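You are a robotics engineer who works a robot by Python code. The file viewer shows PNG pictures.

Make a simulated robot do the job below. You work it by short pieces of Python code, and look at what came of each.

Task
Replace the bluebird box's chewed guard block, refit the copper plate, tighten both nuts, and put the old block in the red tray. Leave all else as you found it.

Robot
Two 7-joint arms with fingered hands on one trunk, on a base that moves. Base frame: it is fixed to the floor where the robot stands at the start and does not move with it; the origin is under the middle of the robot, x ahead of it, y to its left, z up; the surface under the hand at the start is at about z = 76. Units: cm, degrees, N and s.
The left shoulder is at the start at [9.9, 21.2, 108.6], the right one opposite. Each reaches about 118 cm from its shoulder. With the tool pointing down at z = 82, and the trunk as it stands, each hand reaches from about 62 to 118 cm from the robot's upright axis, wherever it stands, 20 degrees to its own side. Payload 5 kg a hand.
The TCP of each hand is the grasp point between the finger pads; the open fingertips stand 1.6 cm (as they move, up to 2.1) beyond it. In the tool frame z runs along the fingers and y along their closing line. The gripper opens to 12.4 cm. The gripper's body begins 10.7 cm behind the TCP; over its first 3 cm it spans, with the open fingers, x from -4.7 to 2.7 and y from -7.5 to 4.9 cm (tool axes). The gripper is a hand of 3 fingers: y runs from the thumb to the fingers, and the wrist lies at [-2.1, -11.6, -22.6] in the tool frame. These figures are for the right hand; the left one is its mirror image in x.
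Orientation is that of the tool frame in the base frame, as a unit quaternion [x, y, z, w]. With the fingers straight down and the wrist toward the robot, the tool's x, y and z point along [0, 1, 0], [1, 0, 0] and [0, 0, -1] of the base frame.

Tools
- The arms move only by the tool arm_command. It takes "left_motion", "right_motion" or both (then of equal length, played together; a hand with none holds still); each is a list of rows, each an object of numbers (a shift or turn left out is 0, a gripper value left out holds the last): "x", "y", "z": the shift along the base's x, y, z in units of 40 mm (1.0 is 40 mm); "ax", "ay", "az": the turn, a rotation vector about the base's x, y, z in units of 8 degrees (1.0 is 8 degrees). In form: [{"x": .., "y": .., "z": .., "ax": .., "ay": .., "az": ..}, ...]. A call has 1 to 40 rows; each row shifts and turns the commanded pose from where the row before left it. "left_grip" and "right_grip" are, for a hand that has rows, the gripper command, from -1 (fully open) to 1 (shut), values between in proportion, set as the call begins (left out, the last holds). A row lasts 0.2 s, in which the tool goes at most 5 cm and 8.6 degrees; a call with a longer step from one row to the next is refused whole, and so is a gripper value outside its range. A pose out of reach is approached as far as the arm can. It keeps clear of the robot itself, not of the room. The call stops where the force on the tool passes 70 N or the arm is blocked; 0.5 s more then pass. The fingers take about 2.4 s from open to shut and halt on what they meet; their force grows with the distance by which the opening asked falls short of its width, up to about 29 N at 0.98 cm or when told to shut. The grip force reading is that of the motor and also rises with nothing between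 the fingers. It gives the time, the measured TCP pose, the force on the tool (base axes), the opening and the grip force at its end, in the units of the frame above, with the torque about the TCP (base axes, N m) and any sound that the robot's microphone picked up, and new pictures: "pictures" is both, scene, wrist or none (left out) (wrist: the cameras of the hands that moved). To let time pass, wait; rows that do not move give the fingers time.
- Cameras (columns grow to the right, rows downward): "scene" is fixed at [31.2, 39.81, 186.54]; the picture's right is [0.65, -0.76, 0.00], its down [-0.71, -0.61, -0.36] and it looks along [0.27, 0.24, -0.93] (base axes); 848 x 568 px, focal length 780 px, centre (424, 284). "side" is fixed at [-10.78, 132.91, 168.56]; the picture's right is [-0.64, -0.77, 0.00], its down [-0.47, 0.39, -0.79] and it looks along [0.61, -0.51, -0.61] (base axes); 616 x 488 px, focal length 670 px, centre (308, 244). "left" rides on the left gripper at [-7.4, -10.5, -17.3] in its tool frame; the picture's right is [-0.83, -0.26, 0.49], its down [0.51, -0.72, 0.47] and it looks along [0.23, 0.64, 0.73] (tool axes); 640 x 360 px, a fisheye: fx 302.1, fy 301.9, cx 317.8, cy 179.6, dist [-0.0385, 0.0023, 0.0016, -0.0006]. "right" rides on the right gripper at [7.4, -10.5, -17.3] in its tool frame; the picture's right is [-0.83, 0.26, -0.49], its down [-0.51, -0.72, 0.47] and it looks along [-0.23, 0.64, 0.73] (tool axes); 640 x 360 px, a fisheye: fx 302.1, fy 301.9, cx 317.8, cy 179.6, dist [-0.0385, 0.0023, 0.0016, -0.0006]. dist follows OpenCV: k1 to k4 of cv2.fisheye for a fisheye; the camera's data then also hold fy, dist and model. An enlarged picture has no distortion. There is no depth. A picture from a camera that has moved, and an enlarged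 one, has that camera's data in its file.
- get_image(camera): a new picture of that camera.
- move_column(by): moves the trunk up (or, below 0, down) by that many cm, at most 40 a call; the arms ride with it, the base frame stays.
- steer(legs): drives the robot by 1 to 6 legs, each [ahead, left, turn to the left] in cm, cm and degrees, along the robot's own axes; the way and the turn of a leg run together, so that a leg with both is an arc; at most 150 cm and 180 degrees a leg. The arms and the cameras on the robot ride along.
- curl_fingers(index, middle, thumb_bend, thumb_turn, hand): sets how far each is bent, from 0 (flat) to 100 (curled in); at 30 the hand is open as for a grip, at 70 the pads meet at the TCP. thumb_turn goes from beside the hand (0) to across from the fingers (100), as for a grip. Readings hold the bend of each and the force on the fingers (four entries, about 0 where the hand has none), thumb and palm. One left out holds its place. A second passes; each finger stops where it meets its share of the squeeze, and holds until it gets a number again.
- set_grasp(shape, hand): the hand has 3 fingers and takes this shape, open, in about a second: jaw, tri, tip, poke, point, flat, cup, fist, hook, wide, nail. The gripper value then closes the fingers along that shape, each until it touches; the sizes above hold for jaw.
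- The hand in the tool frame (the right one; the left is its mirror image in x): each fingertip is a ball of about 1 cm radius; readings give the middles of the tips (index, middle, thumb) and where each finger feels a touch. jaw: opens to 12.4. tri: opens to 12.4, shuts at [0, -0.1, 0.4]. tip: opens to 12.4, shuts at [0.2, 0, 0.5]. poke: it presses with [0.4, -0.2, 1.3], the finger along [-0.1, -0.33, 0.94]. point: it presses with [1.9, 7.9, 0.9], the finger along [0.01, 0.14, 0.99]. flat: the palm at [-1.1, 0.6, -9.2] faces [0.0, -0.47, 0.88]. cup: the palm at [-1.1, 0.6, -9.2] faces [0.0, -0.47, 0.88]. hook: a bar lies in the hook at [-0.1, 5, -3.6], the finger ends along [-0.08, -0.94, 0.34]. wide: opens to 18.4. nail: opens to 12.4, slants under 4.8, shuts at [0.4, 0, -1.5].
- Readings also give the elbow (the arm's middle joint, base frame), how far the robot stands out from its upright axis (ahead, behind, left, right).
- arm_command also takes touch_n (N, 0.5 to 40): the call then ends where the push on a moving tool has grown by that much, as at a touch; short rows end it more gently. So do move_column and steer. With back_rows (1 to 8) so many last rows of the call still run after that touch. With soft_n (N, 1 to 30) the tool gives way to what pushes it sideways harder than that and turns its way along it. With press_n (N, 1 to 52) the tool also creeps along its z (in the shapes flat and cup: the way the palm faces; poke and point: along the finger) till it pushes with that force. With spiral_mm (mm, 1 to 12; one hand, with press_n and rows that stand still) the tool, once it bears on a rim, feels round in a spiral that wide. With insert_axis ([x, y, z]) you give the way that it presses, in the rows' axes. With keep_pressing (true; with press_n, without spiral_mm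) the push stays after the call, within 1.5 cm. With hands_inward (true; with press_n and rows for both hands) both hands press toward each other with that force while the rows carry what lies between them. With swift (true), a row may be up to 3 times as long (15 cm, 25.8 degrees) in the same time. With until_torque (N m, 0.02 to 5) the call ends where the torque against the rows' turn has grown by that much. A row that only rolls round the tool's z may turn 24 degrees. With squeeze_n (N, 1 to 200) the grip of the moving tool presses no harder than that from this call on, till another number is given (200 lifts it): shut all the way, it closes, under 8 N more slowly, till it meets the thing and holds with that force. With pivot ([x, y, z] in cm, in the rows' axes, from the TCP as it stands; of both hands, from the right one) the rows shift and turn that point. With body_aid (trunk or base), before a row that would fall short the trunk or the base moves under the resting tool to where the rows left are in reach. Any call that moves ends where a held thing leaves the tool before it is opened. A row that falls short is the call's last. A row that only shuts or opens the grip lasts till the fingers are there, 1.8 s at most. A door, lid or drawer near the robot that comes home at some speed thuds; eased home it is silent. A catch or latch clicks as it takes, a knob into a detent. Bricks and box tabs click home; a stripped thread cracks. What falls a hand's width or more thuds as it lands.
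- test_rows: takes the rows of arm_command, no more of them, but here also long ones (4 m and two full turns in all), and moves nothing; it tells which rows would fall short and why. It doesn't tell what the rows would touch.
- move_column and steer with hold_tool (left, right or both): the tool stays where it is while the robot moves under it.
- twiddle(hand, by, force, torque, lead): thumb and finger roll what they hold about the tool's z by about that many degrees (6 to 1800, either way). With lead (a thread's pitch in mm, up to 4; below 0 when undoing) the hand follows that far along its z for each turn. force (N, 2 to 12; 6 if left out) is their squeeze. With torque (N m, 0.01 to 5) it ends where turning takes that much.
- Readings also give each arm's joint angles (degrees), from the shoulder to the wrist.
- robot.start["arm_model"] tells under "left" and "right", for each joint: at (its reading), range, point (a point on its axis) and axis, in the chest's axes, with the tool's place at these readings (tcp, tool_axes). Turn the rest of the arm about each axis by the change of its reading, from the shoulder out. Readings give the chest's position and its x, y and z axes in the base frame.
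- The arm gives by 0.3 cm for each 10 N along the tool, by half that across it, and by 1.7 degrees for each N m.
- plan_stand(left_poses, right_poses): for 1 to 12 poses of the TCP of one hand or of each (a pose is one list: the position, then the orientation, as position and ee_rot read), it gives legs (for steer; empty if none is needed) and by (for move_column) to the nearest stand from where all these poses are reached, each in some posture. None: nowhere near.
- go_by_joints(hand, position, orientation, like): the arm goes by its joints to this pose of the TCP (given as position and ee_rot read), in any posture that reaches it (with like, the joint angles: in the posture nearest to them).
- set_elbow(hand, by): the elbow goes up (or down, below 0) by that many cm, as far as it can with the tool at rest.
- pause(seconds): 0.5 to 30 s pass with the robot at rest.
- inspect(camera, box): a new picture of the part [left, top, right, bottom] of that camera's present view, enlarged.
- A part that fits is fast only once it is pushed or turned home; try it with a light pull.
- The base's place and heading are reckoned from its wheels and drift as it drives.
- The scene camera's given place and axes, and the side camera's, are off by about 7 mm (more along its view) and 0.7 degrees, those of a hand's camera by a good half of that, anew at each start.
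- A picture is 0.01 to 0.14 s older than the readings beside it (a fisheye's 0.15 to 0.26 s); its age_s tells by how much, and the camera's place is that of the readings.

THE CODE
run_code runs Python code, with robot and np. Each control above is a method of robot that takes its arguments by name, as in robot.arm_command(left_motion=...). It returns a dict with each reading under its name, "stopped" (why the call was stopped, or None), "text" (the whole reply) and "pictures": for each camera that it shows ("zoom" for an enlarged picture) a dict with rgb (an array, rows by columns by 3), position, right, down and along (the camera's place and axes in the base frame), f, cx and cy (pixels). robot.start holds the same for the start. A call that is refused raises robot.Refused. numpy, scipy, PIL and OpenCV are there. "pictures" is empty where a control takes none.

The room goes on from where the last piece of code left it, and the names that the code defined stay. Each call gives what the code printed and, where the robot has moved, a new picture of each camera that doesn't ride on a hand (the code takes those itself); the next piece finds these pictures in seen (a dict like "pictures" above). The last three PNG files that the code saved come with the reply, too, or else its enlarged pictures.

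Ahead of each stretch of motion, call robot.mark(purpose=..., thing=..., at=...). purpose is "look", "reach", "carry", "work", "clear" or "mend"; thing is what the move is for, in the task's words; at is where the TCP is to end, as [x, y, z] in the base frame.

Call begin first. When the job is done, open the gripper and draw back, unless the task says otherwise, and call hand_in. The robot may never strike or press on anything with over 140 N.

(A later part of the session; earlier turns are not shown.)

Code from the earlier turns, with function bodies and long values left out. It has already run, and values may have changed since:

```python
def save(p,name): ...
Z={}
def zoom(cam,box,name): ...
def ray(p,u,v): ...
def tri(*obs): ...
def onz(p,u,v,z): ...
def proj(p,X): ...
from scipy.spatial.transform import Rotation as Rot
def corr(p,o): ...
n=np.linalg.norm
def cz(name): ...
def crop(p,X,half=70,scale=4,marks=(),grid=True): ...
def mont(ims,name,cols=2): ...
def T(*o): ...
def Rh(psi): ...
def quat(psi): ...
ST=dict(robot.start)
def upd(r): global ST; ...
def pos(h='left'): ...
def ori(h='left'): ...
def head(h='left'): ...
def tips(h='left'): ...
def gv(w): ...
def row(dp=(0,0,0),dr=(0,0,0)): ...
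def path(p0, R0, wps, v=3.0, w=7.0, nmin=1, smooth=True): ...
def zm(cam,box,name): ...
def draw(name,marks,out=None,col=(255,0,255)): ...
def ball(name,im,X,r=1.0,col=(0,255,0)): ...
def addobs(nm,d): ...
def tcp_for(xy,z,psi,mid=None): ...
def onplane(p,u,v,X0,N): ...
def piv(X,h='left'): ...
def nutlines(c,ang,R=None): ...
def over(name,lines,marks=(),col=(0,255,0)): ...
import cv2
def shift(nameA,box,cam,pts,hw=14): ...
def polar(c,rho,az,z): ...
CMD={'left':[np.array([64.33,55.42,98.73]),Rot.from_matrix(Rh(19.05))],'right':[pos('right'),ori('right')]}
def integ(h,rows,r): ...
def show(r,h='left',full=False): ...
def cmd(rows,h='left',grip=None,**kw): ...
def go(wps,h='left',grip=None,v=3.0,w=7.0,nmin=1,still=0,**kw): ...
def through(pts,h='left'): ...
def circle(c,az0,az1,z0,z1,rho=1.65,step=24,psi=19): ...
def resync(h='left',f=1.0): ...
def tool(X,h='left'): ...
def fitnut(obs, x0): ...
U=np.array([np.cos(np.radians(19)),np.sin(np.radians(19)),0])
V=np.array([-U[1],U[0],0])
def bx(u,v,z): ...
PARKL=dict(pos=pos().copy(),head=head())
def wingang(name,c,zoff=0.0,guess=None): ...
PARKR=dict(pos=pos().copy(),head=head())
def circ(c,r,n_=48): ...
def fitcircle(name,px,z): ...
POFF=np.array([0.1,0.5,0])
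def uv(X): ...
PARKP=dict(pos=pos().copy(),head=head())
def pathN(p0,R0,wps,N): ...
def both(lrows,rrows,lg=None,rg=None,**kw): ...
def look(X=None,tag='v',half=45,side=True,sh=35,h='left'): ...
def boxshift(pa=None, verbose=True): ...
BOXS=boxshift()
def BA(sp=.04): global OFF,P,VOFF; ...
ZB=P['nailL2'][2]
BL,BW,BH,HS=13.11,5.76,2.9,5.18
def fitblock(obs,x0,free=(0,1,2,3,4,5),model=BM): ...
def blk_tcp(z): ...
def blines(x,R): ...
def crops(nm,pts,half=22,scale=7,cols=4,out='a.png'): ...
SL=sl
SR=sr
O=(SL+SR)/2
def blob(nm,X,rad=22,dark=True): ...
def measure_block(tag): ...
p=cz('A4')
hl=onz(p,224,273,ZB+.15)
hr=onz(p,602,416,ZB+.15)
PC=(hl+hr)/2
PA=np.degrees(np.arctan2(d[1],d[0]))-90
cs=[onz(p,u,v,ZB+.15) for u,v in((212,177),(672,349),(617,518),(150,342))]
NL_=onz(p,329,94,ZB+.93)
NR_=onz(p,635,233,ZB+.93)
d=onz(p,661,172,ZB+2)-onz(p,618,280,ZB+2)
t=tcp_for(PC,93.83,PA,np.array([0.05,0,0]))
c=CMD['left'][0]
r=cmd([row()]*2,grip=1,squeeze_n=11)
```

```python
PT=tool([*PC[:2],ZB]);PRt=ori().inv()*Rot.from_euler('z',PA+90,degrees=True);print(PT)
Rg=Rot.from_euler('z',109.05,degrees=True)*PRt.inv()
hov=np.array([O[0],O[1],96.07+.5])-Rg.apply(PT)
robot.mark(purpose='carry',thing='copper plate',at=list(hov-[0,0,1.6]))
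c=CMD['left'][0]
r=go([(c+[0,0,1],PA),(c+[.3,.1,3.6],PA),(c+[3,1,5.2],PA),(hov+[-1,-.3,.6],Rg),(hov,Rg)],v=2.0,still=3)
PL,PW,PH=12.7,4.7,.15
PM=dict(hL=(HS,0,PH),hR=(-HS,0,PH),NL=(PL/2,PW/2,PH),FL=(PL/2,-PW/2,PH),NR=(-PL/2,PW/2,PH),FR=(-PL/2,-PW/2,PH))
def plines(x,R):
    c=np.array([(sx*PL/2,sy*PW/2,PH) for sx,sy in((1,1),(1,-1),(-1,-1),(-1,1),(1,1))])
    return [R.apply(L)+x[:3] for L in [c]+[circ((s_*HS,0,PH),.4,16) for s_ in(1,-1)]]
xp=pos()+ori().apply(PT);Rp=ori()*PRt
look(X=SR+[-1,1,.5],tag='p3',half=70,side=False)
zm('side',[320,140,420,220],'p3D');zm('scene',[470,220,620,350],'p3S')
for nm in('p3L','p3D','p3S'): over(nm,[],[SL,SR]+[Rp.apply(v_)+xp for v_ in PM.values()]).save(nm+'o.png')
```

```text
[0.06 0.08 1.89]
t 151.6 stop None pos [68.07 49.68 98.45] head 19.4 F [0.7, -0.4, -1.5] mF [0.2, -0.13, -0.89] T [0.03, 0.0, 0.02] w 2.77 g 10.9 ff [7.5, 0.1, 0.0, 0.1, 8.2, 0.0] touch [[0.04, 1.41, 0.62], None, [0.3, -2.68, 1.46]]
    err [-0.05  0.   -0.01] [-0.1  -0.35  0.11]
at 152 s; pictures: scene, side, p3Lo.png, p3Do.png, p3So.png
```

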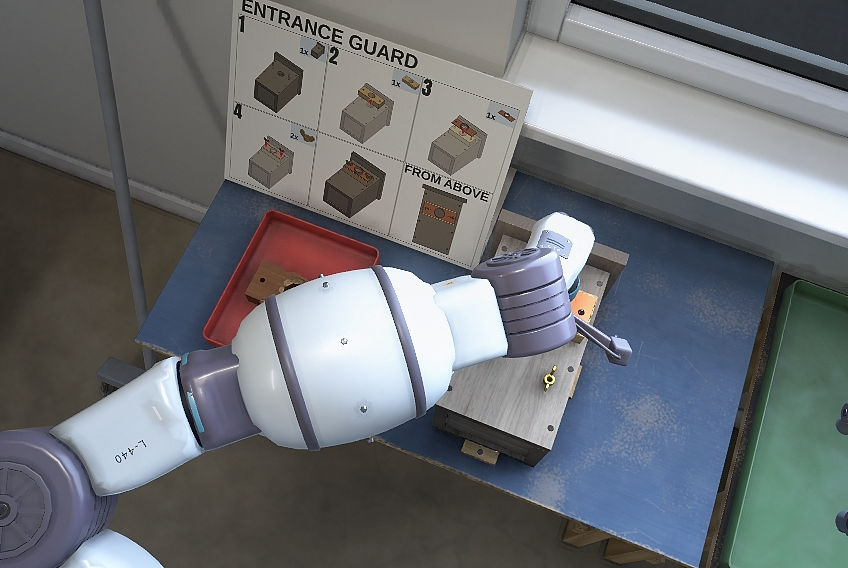

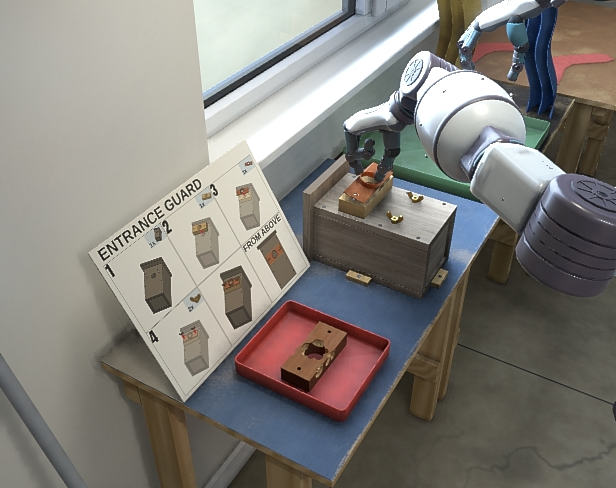

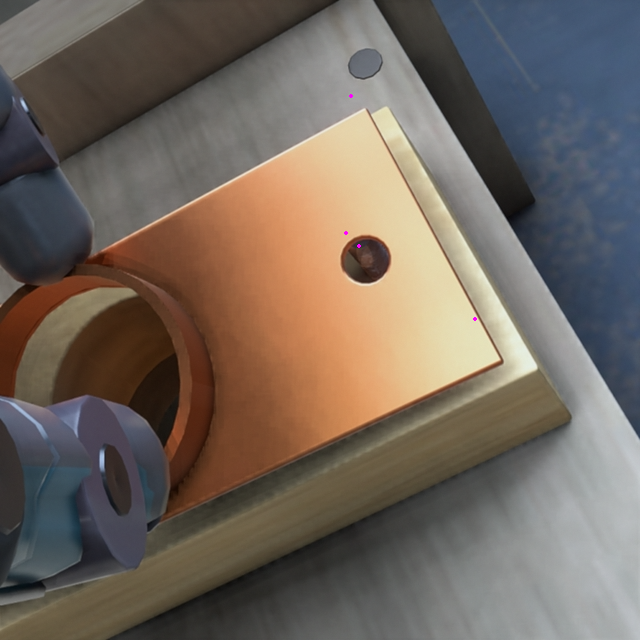

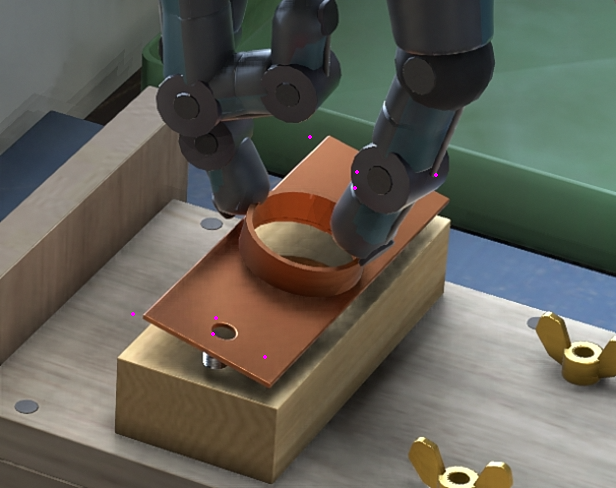

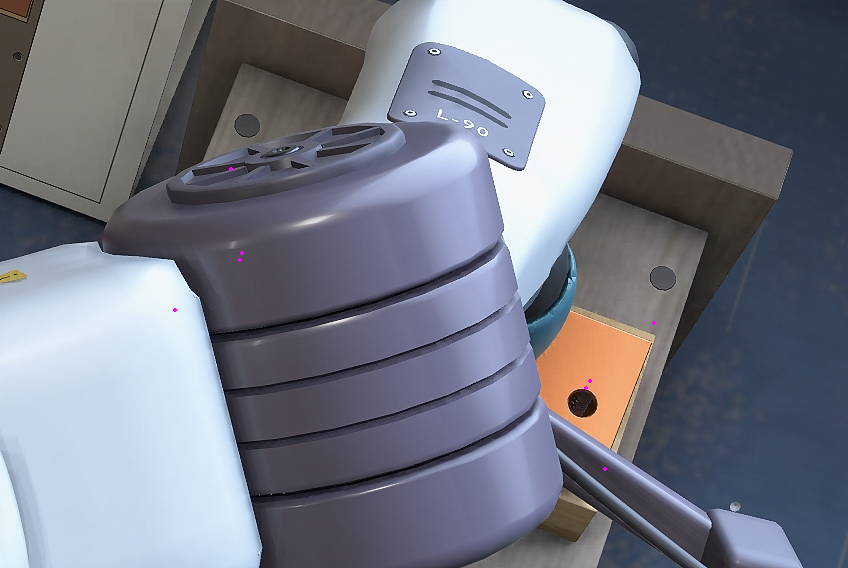

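```python
crops('p3D',[(143,317),(270,385),(329,136),(448,200),(224,331)],out='a.png',cols=3)
ob=[('p3D','FL',143,317),('p3D','NL',270,384),('p3D','FR',329,136),('p3D','NR',448,199),('p3D','hL',224,331),('p3S','hR',582.5,403),('p3S','FR',655,336)]
x,Rp=fitblock(ob,[*xp,109,0,-10],model=PM);print(x)
x2,Rp2=fitblock(ob+[('p3L','hR',365,259),('p3L','FR',367,109),('p3L','NR',502,361)],[*xp,109,0,-10],model=PM);print(x2)
for x_,R_ in((x,Rp),(x2,Rp2)):
    for k,s_ in(((HS,0,0),SL),((-HS,0,0),SR)):
        d=R_.apply(k)+x_[:3]-s_;print('hole-stud u,v,z',np.array([d@U,d@V,d[2]]))
print(ST['left_fingertips'],ST['left_touch'])
zm('side',[347,162,392,198],'p3E')
print('nail',onz(cz('p3L'),365,63,ZB),P['nailFR']+BOXS)
```

```text
res [ 0.6  -1.23 -0.35  0.4  -1.56 -0.62 -0.51 -0.88 -0.05  1.04  1.6  -1.78 -2.06  3.61]
[ 67.81  49.58  96.18 107.89   1.2  -12.4 ]
  res [ 0.1  -1.31 -0.8   0.12 -2.04 -1.33 -0.92 -1.76 -0.52  0.8   2.34 -2.55 -1.35  2.81  1.82  2.12 -1.64  1.44  0.62 -0.82]
[ 67.84  49.57  96.18 107.89   1.31 -12.33]
hole-stud u,v,z [-0.31 -0.07  0.  ]
hole-stud u,v,z [-0.52 -0.04  0.24]
hole-stud u,v,z [-0.28 -0.08 -0.  ]
hole-stud u,v,z [-0.5  -0.05  0.25]
[[-0.1, 2.11, 0.36], [1.3, -0.29, -7.11], [-0.02, -2.46, 0.31]] [[0.04, 1.41, 0.62], None, [0.3, -2.68, 1.46]]
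nail [76.17 45.45 92.01] [75.97 45.47 92.01]
at 152 s; pictures: a.png, p3E.png
```

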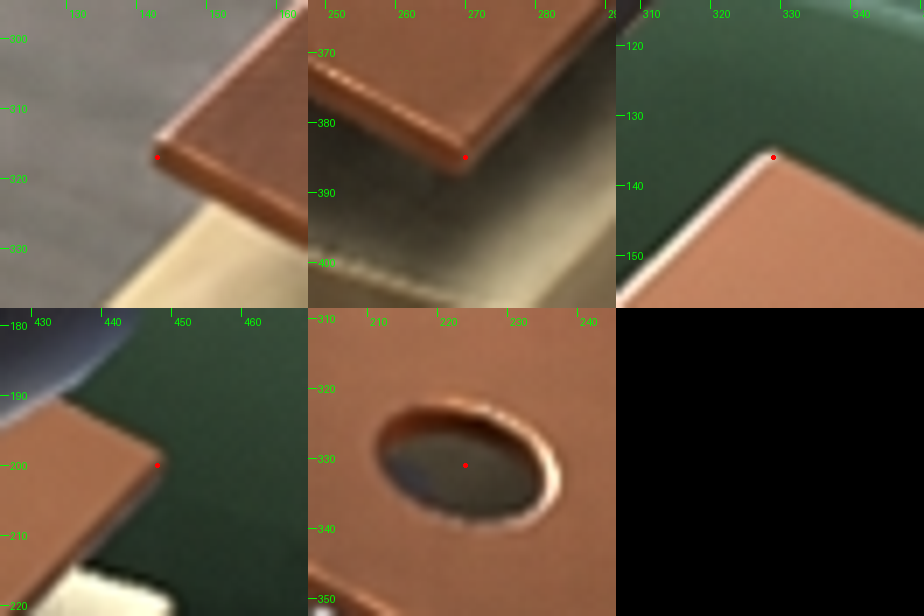

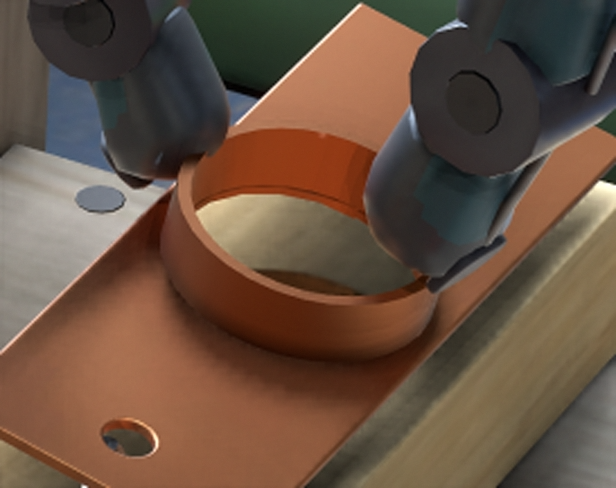

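```python
x_prev,R_prev,p_prev,o_prev=x2.copy(),Rp2,pos(),ori()
robot.mark(purpose='mend',thing='copper plate',at=list(pos()+.42*U+[0,0,-.7]))
r=cmd([row(dp=(0,0,.12)),row(dp=.21*U+.03*V+[0,0,.04],dr=(0,0,.6)),row(dp=.21*U+.03*V,dr=(0,0,.6))]+[row()]*3)
xg=pos()+(ori()*o_prev.inv()).apply(x_prev[:3]-p_prev);Rg=ori()*o_prev.inv()*R_prev
look(X=SR+[-1,1,.5],tag='p4',half=70,side=False)
zm('side',[320,140,420,220],'p4D');zm('scene',[470,220,620,350],'p4S')
def pr(nm,ks): return [tuple(np.round(proj(cz(nm),Rg.apply(PM[k])+xg)).astype(int)) for k in ks]
print(pr('p4D',['FL','NL','FR','NR','hL']),pr('p4S',['hR','FR']),pr('p4L',['hR','FR','NR']))
crops('p4D',pr('p4D',['FL','NL','FR','NR','hL']),out='a.png',cols=3)
crops('p4S',pr('p4S',['hR','FR']),out='b.png',cols=3)
over('p4L',[],[SR]).save('c.png')
```

```text
t 152.9 stop None pos [68.44 49.83 98.7 ] head 20.3 F [0.3, 0.0, 0.3] mF [0.2, -0.27, -1.2] T [0.01, 0.0, -0.02] w 2.77 g 11.3 ff [7.5, 0.0, 0.0, 0.1, 8.2, 0.0] touch [[0.01, 1.51, 0.65], None, [0.3, -2.68, 1.52]]
    err [-0.06 -0.04  0.08] [-0.1  -0.35 -0.2 ]
[(np.int64(134), np.int64(307)), (np.int64(261), np.int64(375)), (np.int64(314), np.int64(125)), (np.int64(434), np.int64(187)), (np.int64(215), np.int64(323))] [(np.int64(591), np.int64(382)), (np.int64(659), np.int64(320))] [(np.int64(341), np.int64(227)), (np.int64(340), np.int64(78)), (np.int64(476), np.int64(325))]
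at 153 s; pictures: scene, side, a.png, b.png, c.png
```

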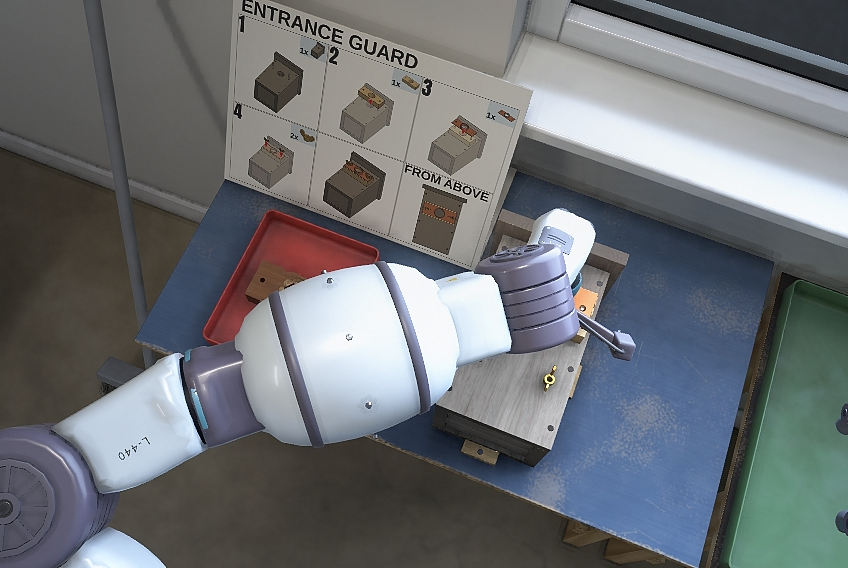

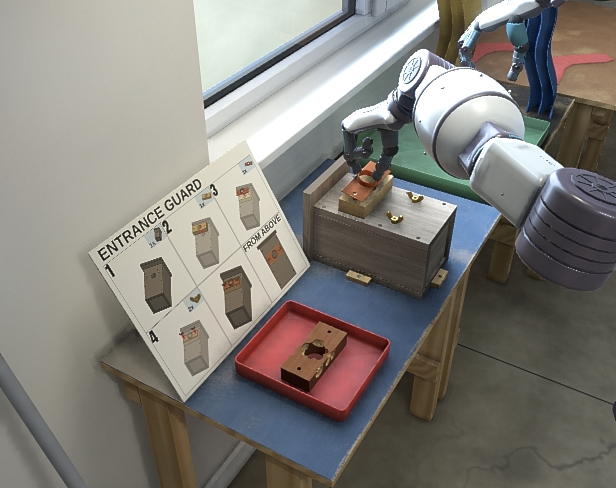

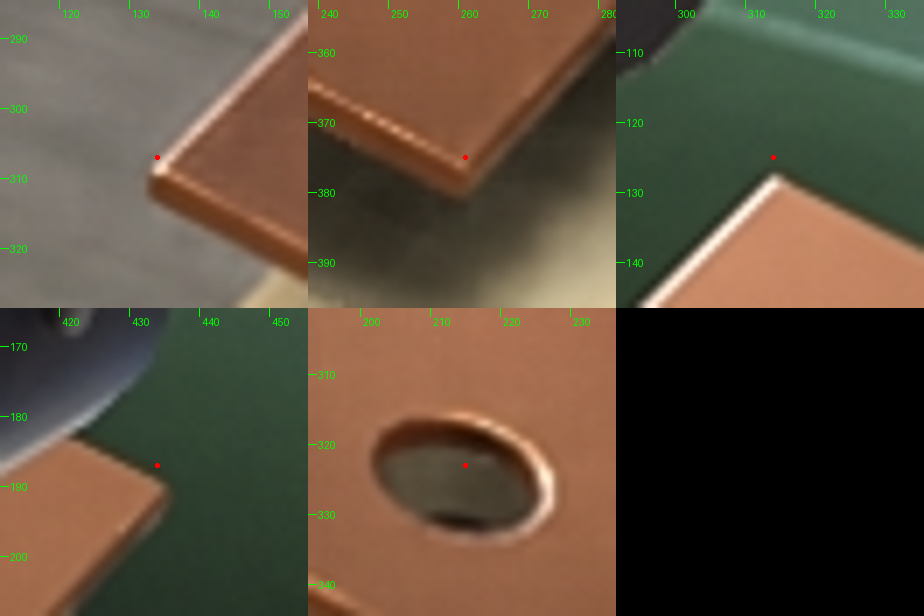

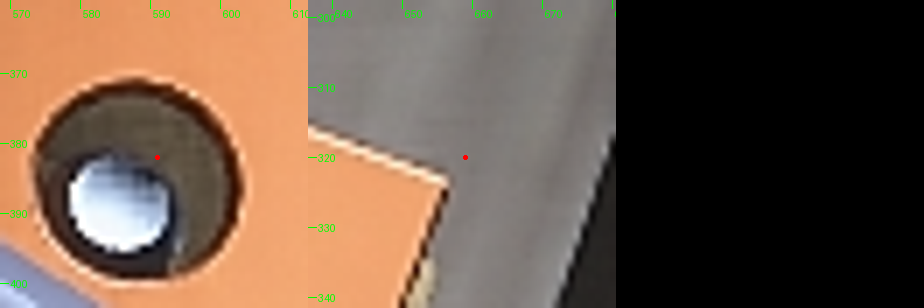

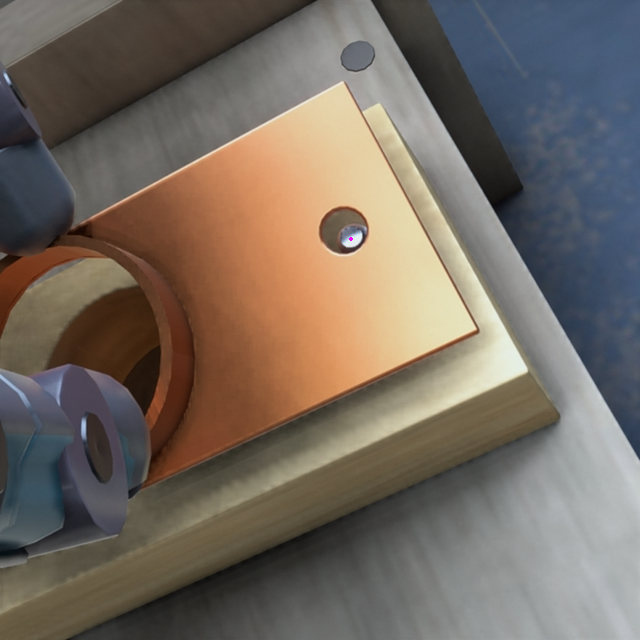

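```python
ob=[('p4D','FL',133.5,307),('p4D','NL',261,377.5),('p4D','FR',314,127.3),('p4D','NR',435.5,190),('p4D','hL',214.5,324.7),('p4S','hR',588.3,385),('p4S','FR',656.5,323)]
x,Rp=fitblock(ob,[*xg,109,1,-12],model=PM);print(x)
x2,Rp2=fitblock(ob+[('p4L','hR',344,231),('p4L','FR',345,82),('p4L','NR',478,329)],[*xg,109,1,-12],model=PM);print(x2)
for x_,R_ in((x,Rp),(x2,Rp2)):
    E=[]
    for k,s_ in(((HS,0,0),SL),((-HS,0,0),SR)):
        d=R_.apply(k)+x_[:3]-s_;E.append([d@U,d@V,d[2]]);print('hole-stud u,v,z',np.array(E[-1]))
E=np.array(E)
if np.abs(E[:,:2]).max()<.2:
    m=E.mean(0);dyaw=np.degrees((E[0,0]-E[1,0])/10.37)
    print('corr',m,dyaw)
    r=cmd([row(dp=-m[0]*U-m[1]*V,dr=(0,0,dyaw))]+[row(dp=(0,0,-.1))]*8,touch_n=2)
    look(X=SR+[-1,1,.5],tag='p5',half=70,side=False)
    zm('side',[320,140,420,220],'p5D')
```

```text
res [ 0.69  0.9  -0.47 -0.56  1.14  0.06 -0.2   0.55 -0.08 -0.34  0.03 -0.31  0.13 -0.7 ]
[ 68.15  49.75  96.38 108.5    1.1  -13.  ]
  res [ 0.53  1.23 -0.46 -0.97  0.7   0.72 -0.47  0.5  -0.19 -0.34  1.64 -0.15  1.6  -0.44  0.2   0.23 -1.59 -0.01  0.24  0.98]
[ 68.19  49.72  96.34 108.53   1.05 -12.65]
hole-stud u,v,z [ 0.02 -0.01  0.22]
hole-stud u,v,z [-0.09  0.02  0.44]
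hole-stud u,v,z [ 0.05 -0.06  0.18]
hole-stud u,v,z [-0.05 -0.03  0.39]
corr [-0.   -0.05  0.29] 0.5519191863266061
t 155.1 stop None pos [68.43 49.83 97.79] head 21.0 F [-0.7, 0.0, -0.6] mF None T [-0.03, 0.01, -0.07] w 2.73 g 11.2 ff [8.9, 0.0, 0.0, 0.1, 8.8, 0.0] touch [[-0.04, 1.5, 0.58], None, [0.16, -2.58, 1.53]]
    err [-0.06 -0.09 -0.03] [-0.04 -0.25  0.01]
at 155 s; pictures: scene, side, p5L.png, p5D.png
```

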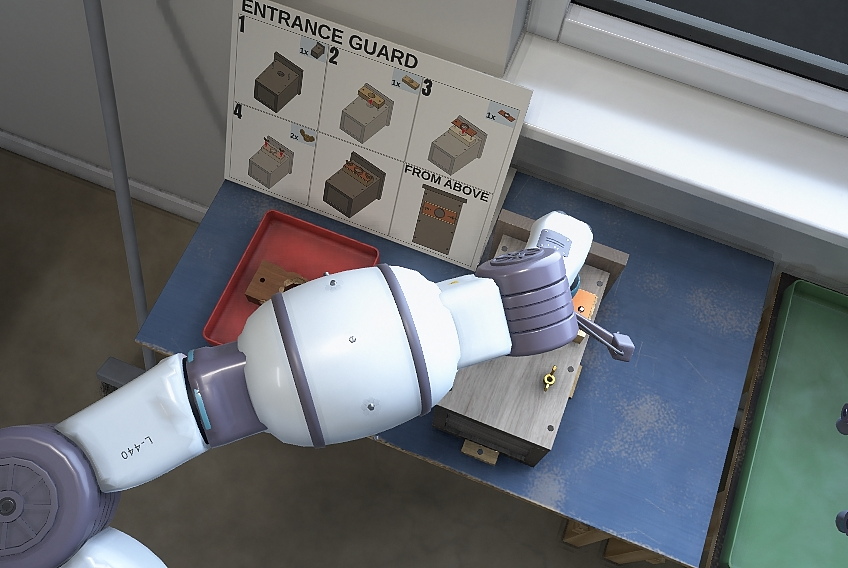

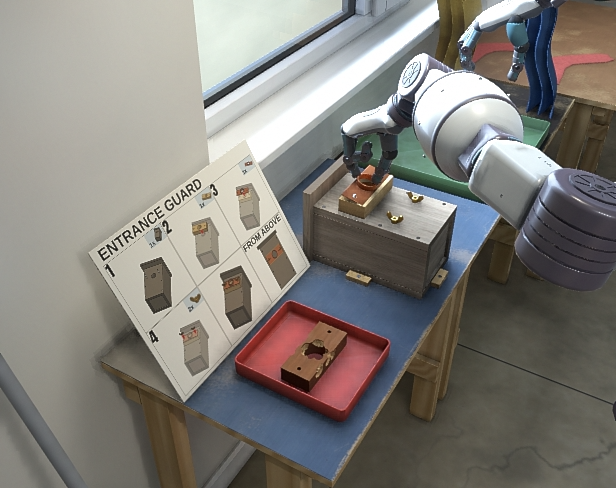

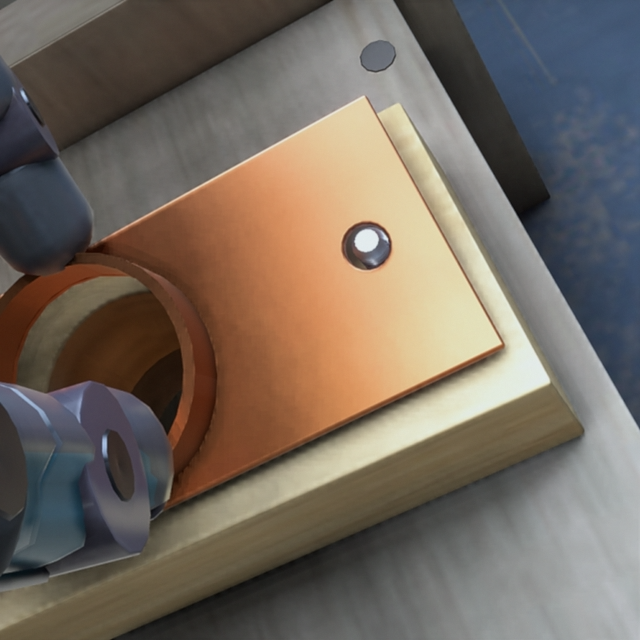

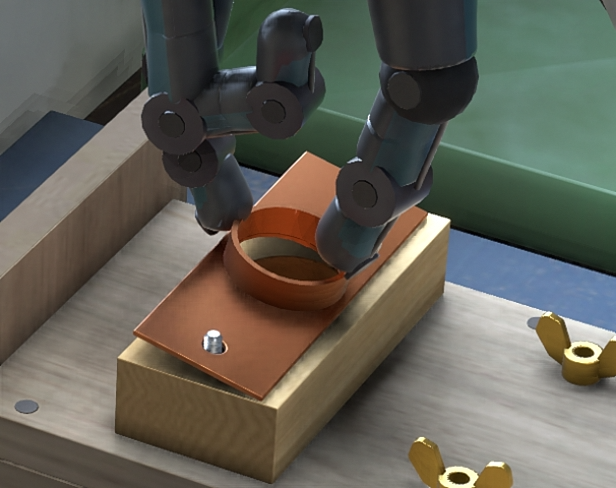

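```python
robot.mark(purpose='carry',thing='copper plate',at=list(pos()+[0,0,-.4]))
r=cmd([row(dp=(0,0,-.1))]*4,touch_n=2.5)
robot.mark(purpose='clear',thing='copper plate',at=list(pos()+[0,0,2]))
r=cmd([row()]*3,grip=gv(4.9))
look(X=SR+[-1,1,.5],tag='p6',half=70,side=False)
zm('side',[320,140,420,220],'p6D')
over('p6D',plines(np.array([O[0],O[1],ZB+2.93]),Rot.from_euler('z',109,degrees=True))).save('a.png')
```

```text
t 156.4 stop stopped in row 4 (left hand): the force on the tool changed by as much as was asked; the commanded pose now lies on the row's line, as far along as the tool got pos [68.43 49.82 97.75] head 21.2 F [0.3, -0.1, -0.1] mF None T [0.02, 0.05, -0.07] w 2.72 g 10.6 ff [9.0, 0.0, 0.0, 0.0, 9.3, 0.0] touch [[0.02, 1.49, 0.57], None, [0.17, -2.59, 1.53]]
    ["stopped in row 4 (left hand): the force on the tool changed by as much as was asked; the commanded pose now lies on the row's line, as far along as the tool got"]
t 158.1 stop None pos [68.43 49.82 97.76] head 21.2 F [-0.6, 0.2, 0.0] mF [0.06, -0.14, 0.15] T [-0.02, 0.0, 0.03] w 4.96 g 0.0 ff [0.0, 0.0, 0.1, 0.0, 0.0, 0.0] touch None
    err [0.   0.   0.01] [ 0.09 -0.06  0.  ]
at 158 s; pictures: scene, side, p6L.png, p6D.png, a.png
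```

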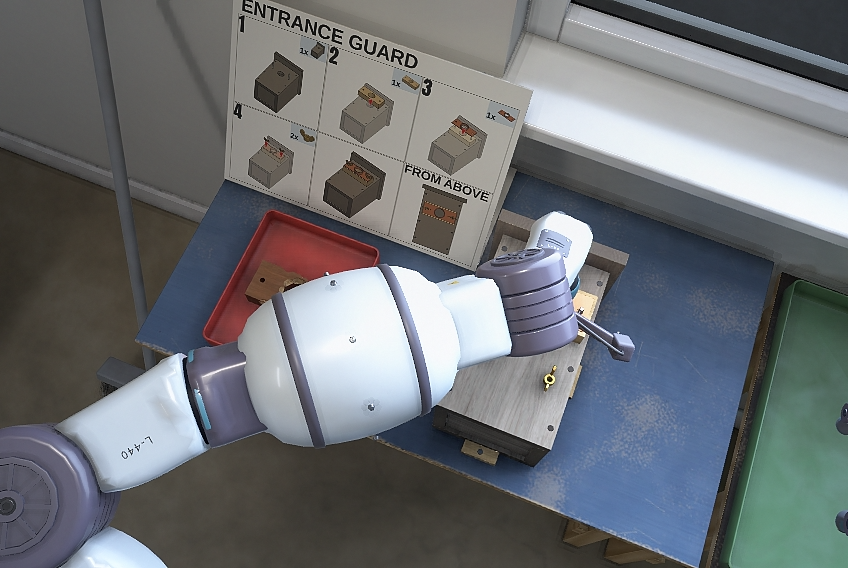

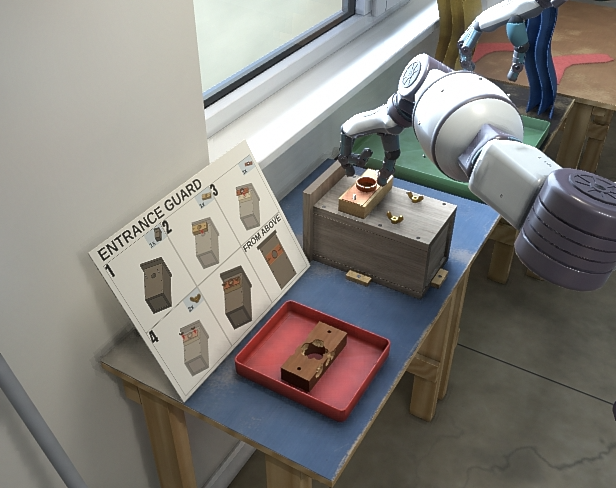

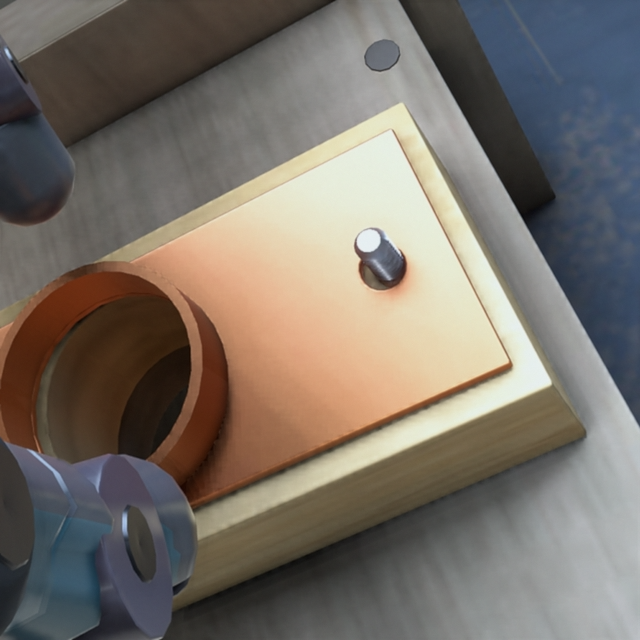

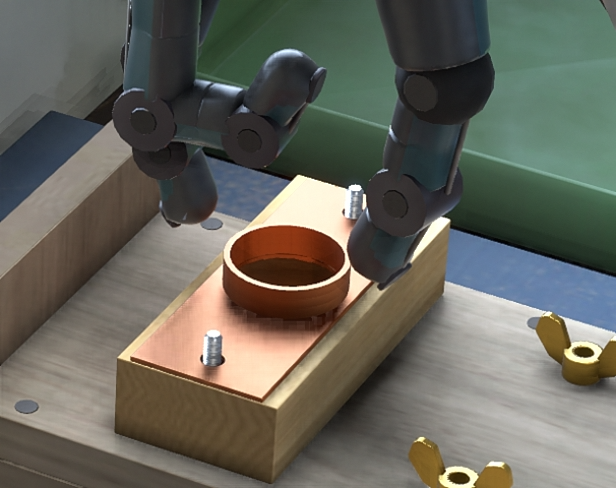

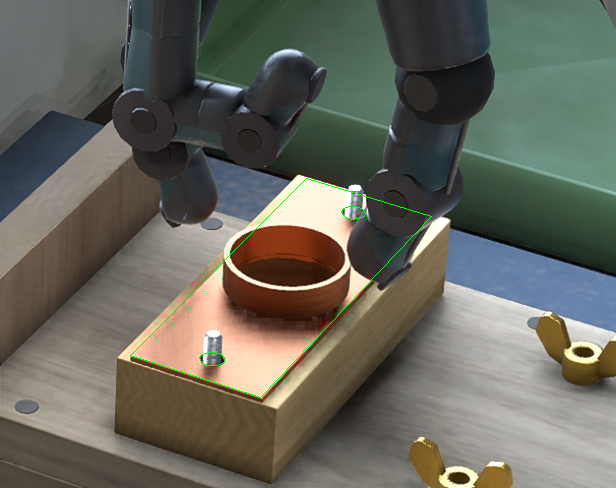

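```python
ZP=ZB+2.93+.15
NM=np.array([-0.1,0,0])
t=tcp_for(NL_,93.92,18.8,NM)
robot.mark(purpose='reach',thing='left wing nut',at=list(t))
c=CMD['left'][0]
r=go([(c+[0,0,1.7],21),(c+[-1.5,0,2.2],20.5),(t+[.8,0,4.8],19),(t+[0,0,2.5],18.8),(t+[0,0,.25],18.8)],v=2.0,grip=gv(4.5),still=3)
print(r['left_fingertips'])
look(X=NL_+[0,0,.3],tag='k1',half=50,sh=20)
over('k1L',nutlines([*NL_[:2],ZB],18.8)).save('a.png')
im=over('k1D',nutlines([*NL_[:2],ZB],18.8))
for t_ in tips(): ball('k1D',im,t_)
im.save('k1D.png');save(Z['k1L'],'k1L.png')
print(tool([*NL_[:2],ZB]))
```

```text
t 160.6 stop None pos [58.79 50.98 94.31] head 18.6 F [0.1, 0.2, 0.5] mF [0.05, 0.23, -0.2] T [0.03, -0.01, -0.02] w 4.5 g 0.0 ff [0.1, 0.0, 0.0, 0.1, 0.1, 0.0] touch None
    err [ 0.01 -0.08  0.14] [ 0.01  0.41 -0.16]
[[-0.02, 3.35, 0.46], [1.3, -0.51, -5.66], [-0.04, -3.2, 0.32]]
[-0.03  0.04  2.3 ]
at 161 s; pictures: scene, side, a.png, k1D.png, k1L.png
```

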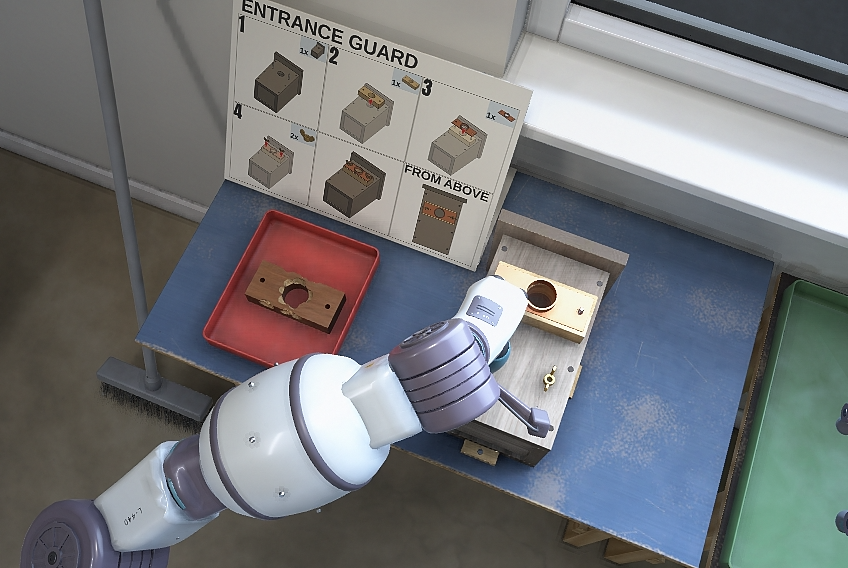

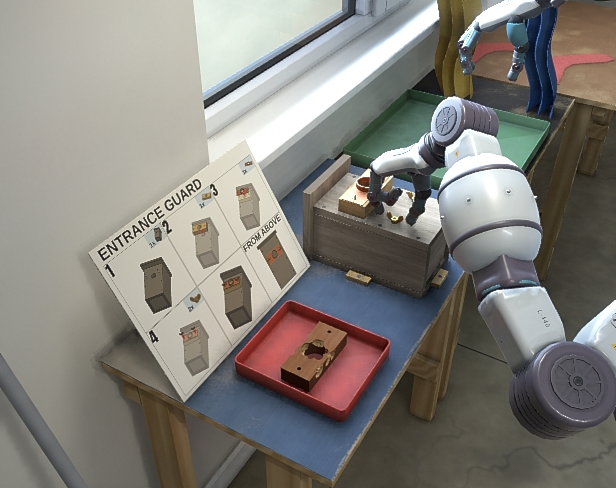

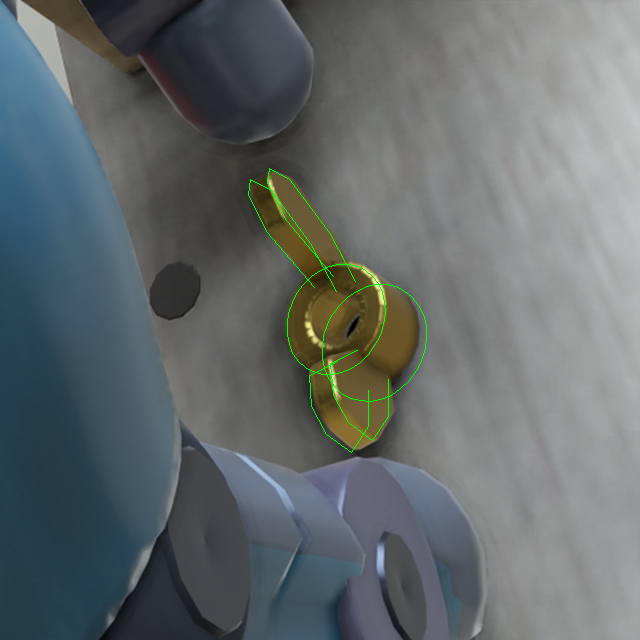

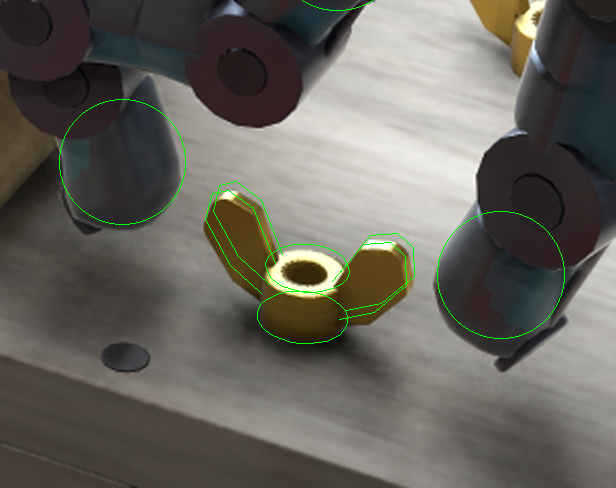

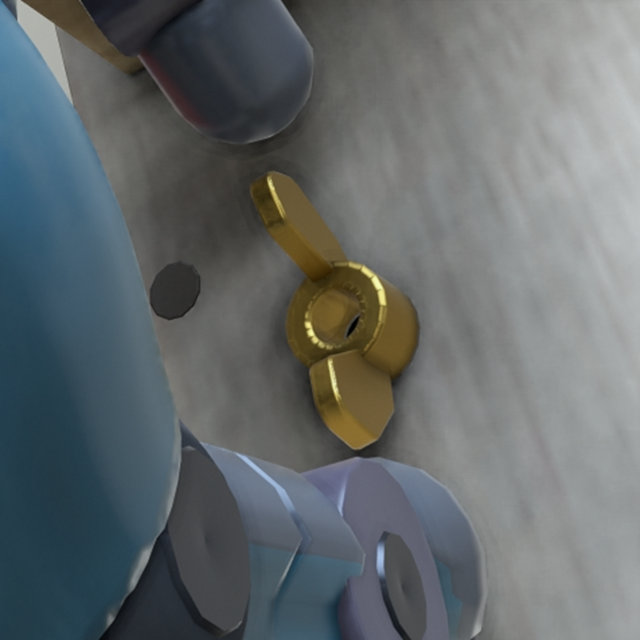

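```python
r=cmd([row(dp=(0,0,-.21))]*2)
r=cmd([row()]*2,grip=1,squeeze_n=7)
print(r['left_fingertips'])
look(X=NL_+[0,0,.3],tag='k2',half=50,sh=20)
over('k2L',nutlines([*NL_[:2],ZB],18.8)).save('k2L.png')
over('k2D',nutlines([*NL_[:2],ZB],18.8)).save('k2D.png')
```

```text
t 161.4 stop None pos [58.72 51.09 93.72] head 18.6 F [0.2, 0.4, 0.0] mF None T [-0.02, -0.02, 0.0] w 4.5 g 0.0 ff [0.0, 0.1, 0.0, 0.0, 0.1, 0.0] touch None
    err [-0.06  0.03 -0.03] [ 0.01  0.41 -0.16]
t 162.9 stop None pos [58.72 51.09 93.72] head 18.6 F [0.1, 0.1, 0.4] mF [-0.21, -0.03, 0.11] T [-0.04, 0.0, -0.01] w 3.19 g 7.2 ff [6.8, 0.0, 0.1, 0.0, 6.9, 0.0] touch [[-0.11, 1.7, 0.43], None, [0.02, -1.88, 0.35]]
    err [-0.06  0.03 -0.03] [ 0.01  0.41 -0.16]
[[-0.23, 2.42, 0.44], [1.26, -0.47, -6.54], [-0.04, -2.68, 0.35]]
at 163 s; pictures: scene, side, k2L.png, k2D.png
```

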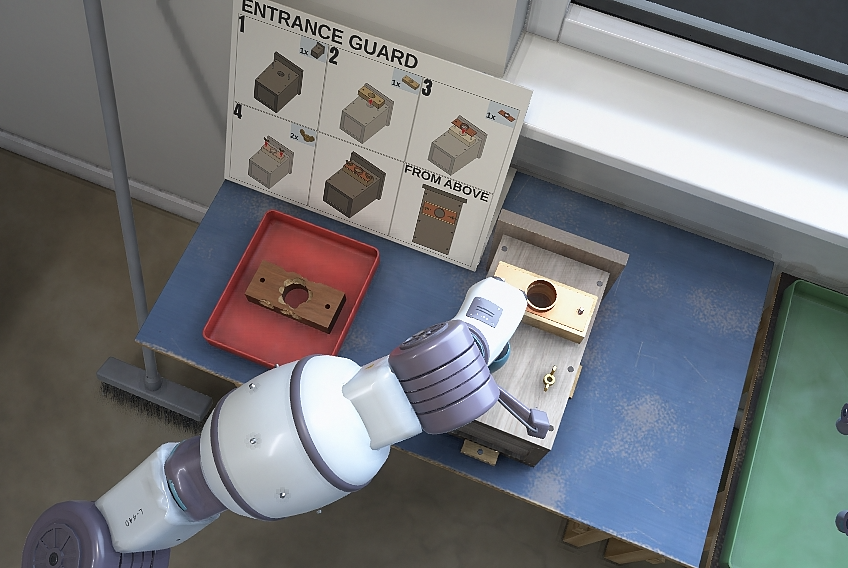

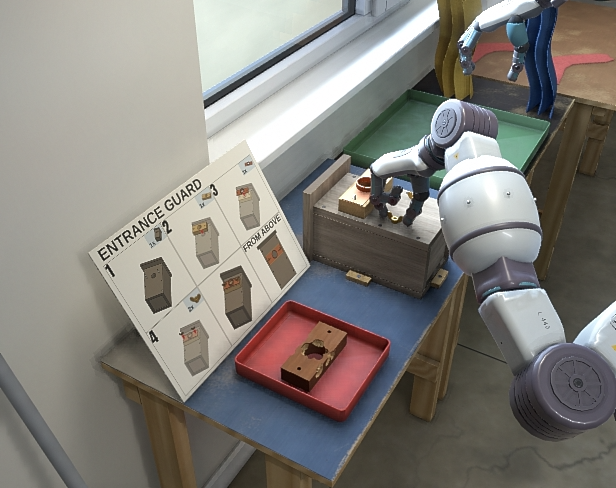

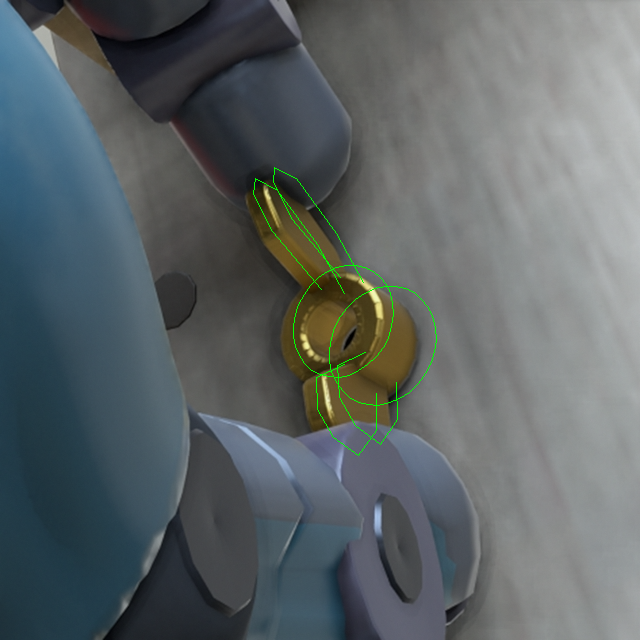

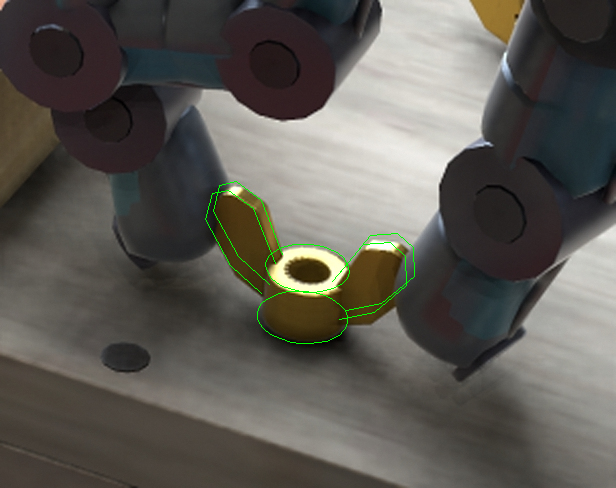

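```python
NT=np.array([-0.06,-0.1,1.8])
hov=tcp_for(SL,96.07+.45+1.8,19,NT*[1,1,0])
robot.mark(purpose='carry',thing='left wing nut',at=list(hov-[0,0,1.05]))
c=CMD['left'][0]
r=go([(c+[0,0,3.5],18.8),(c+[1,.4,5.5],19),(hov+[-.6,-.25,1],19),(hov,19)],v=2.0,still=3)
print(r['left_fingertips'])
look(X=SL+[0,0,.8],tag='k3',half=50,sh=20)
nb=pos()+ori().apply(NT)
over('k3L',nutlines(nb,head()),[SL,P['nailFL']+BOXS]).save('a.png')
```

```text
t 165.2 stop None pos [66.6  54.9  98.24] head 18.6 F [-0.7, 0.1, 0.4] mF [0.54, -0.07, 0.05] T [0.03, -0.02, 0.0] w 3.19 g 7.1 ff [6.8, 0.0, 0.0, 0.1, 6.7, 0.0] touch [[-0.13, 1.75, 0.35], None, [-0.05, -1.93, 0.5]]
    err [ 0.04  0.14 -0.08] [ 0.01  0.41 -0.36]
[[-0.07, 2.48, 0.52], [1.21, -0.44, -7.09], [-0.04, -2.68, 0.35]]
at 165 s; pictures: scene, side, k3L.png, k3D.png, a.png
```

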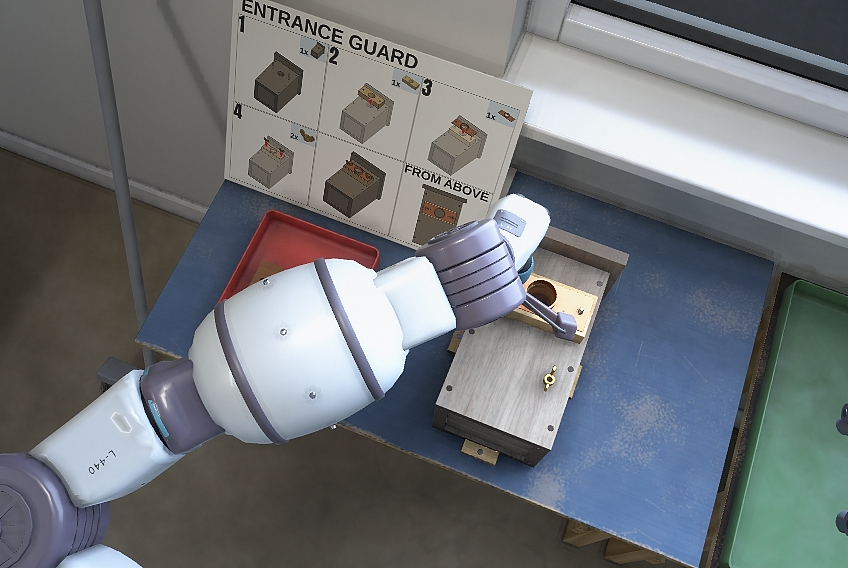

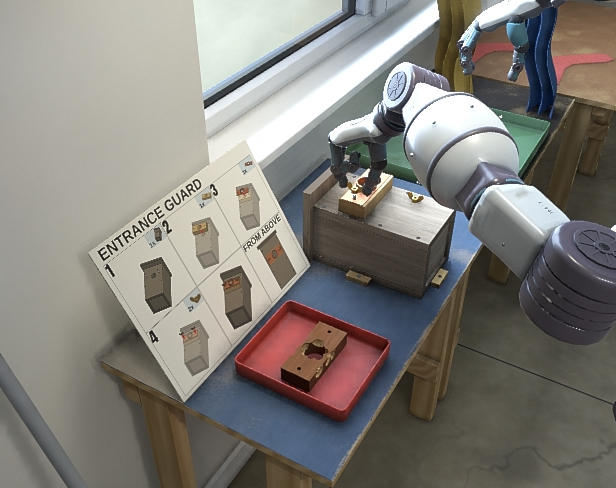

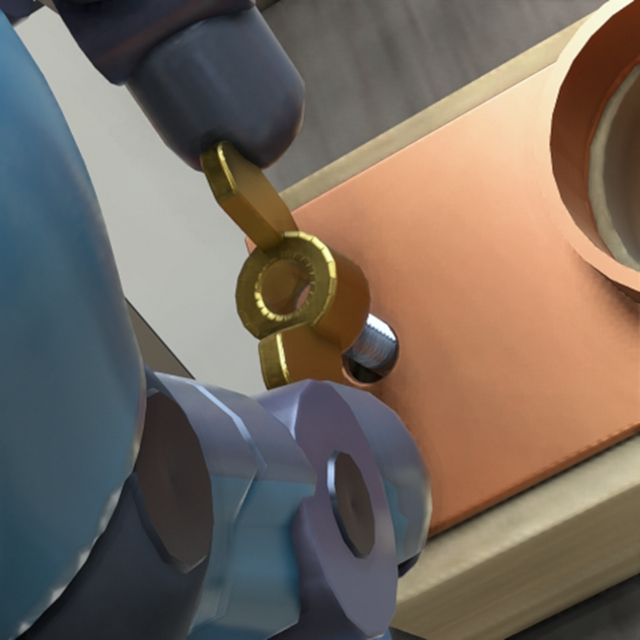

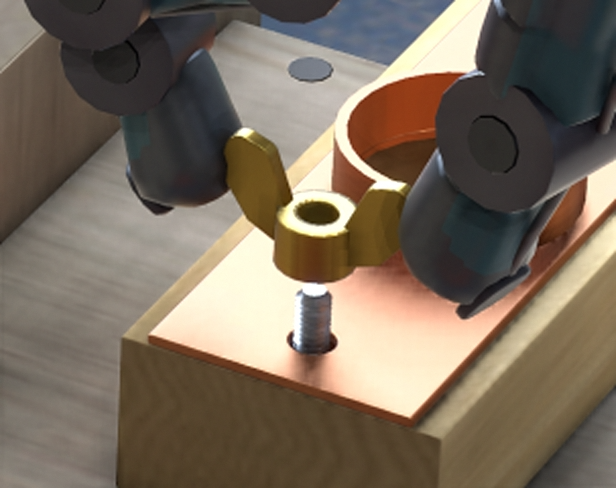

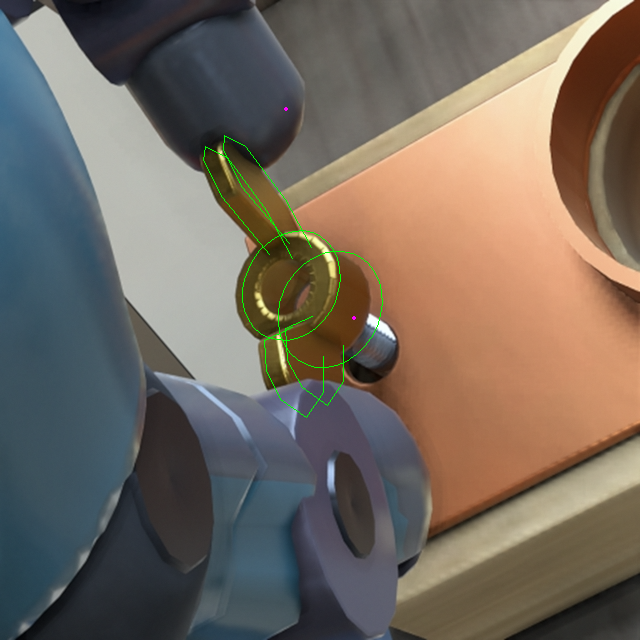

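```python
def handfix(marks,h='left',tag='hf',half=22,show_=True):
    # refine the hand camera's pose from round marks of known place
    obs=[];ims=[]
    for i,(X,dark,rad) in enumerate(marks):
        look(X=X,tag=tag+str(i),half=half,side=False,h=h);nm=tag+str(i)+'L';p=cz(nm)
        g=cv2.cvtColor(np.asarray(p['rgb']).astype(np.uint8),cv2.COLOR_RGB2GRAY)
        q=proj(p,X);ims.append(over(nm,[],[X]).resize((400,400)))
        obs.append(nm);print(nm,q)
    mont(ims,'a.png',cols=len(ims));return obs
look(X=SR,tag='k3r',half=55,side=False)
over('k3rL',[],[SR,P['nailFR']+BOXS]).save('a.png')
crops('k3L',[(286,284),(372,355)],half=70,scale=4,out='b.png',cols=2)
crops('k3D',[(315,235),(313,315)],half=60,scale=5,out='c.png',cols=2)
```

```text
at 165 s; pictures: a.png, b.png, c.png
```

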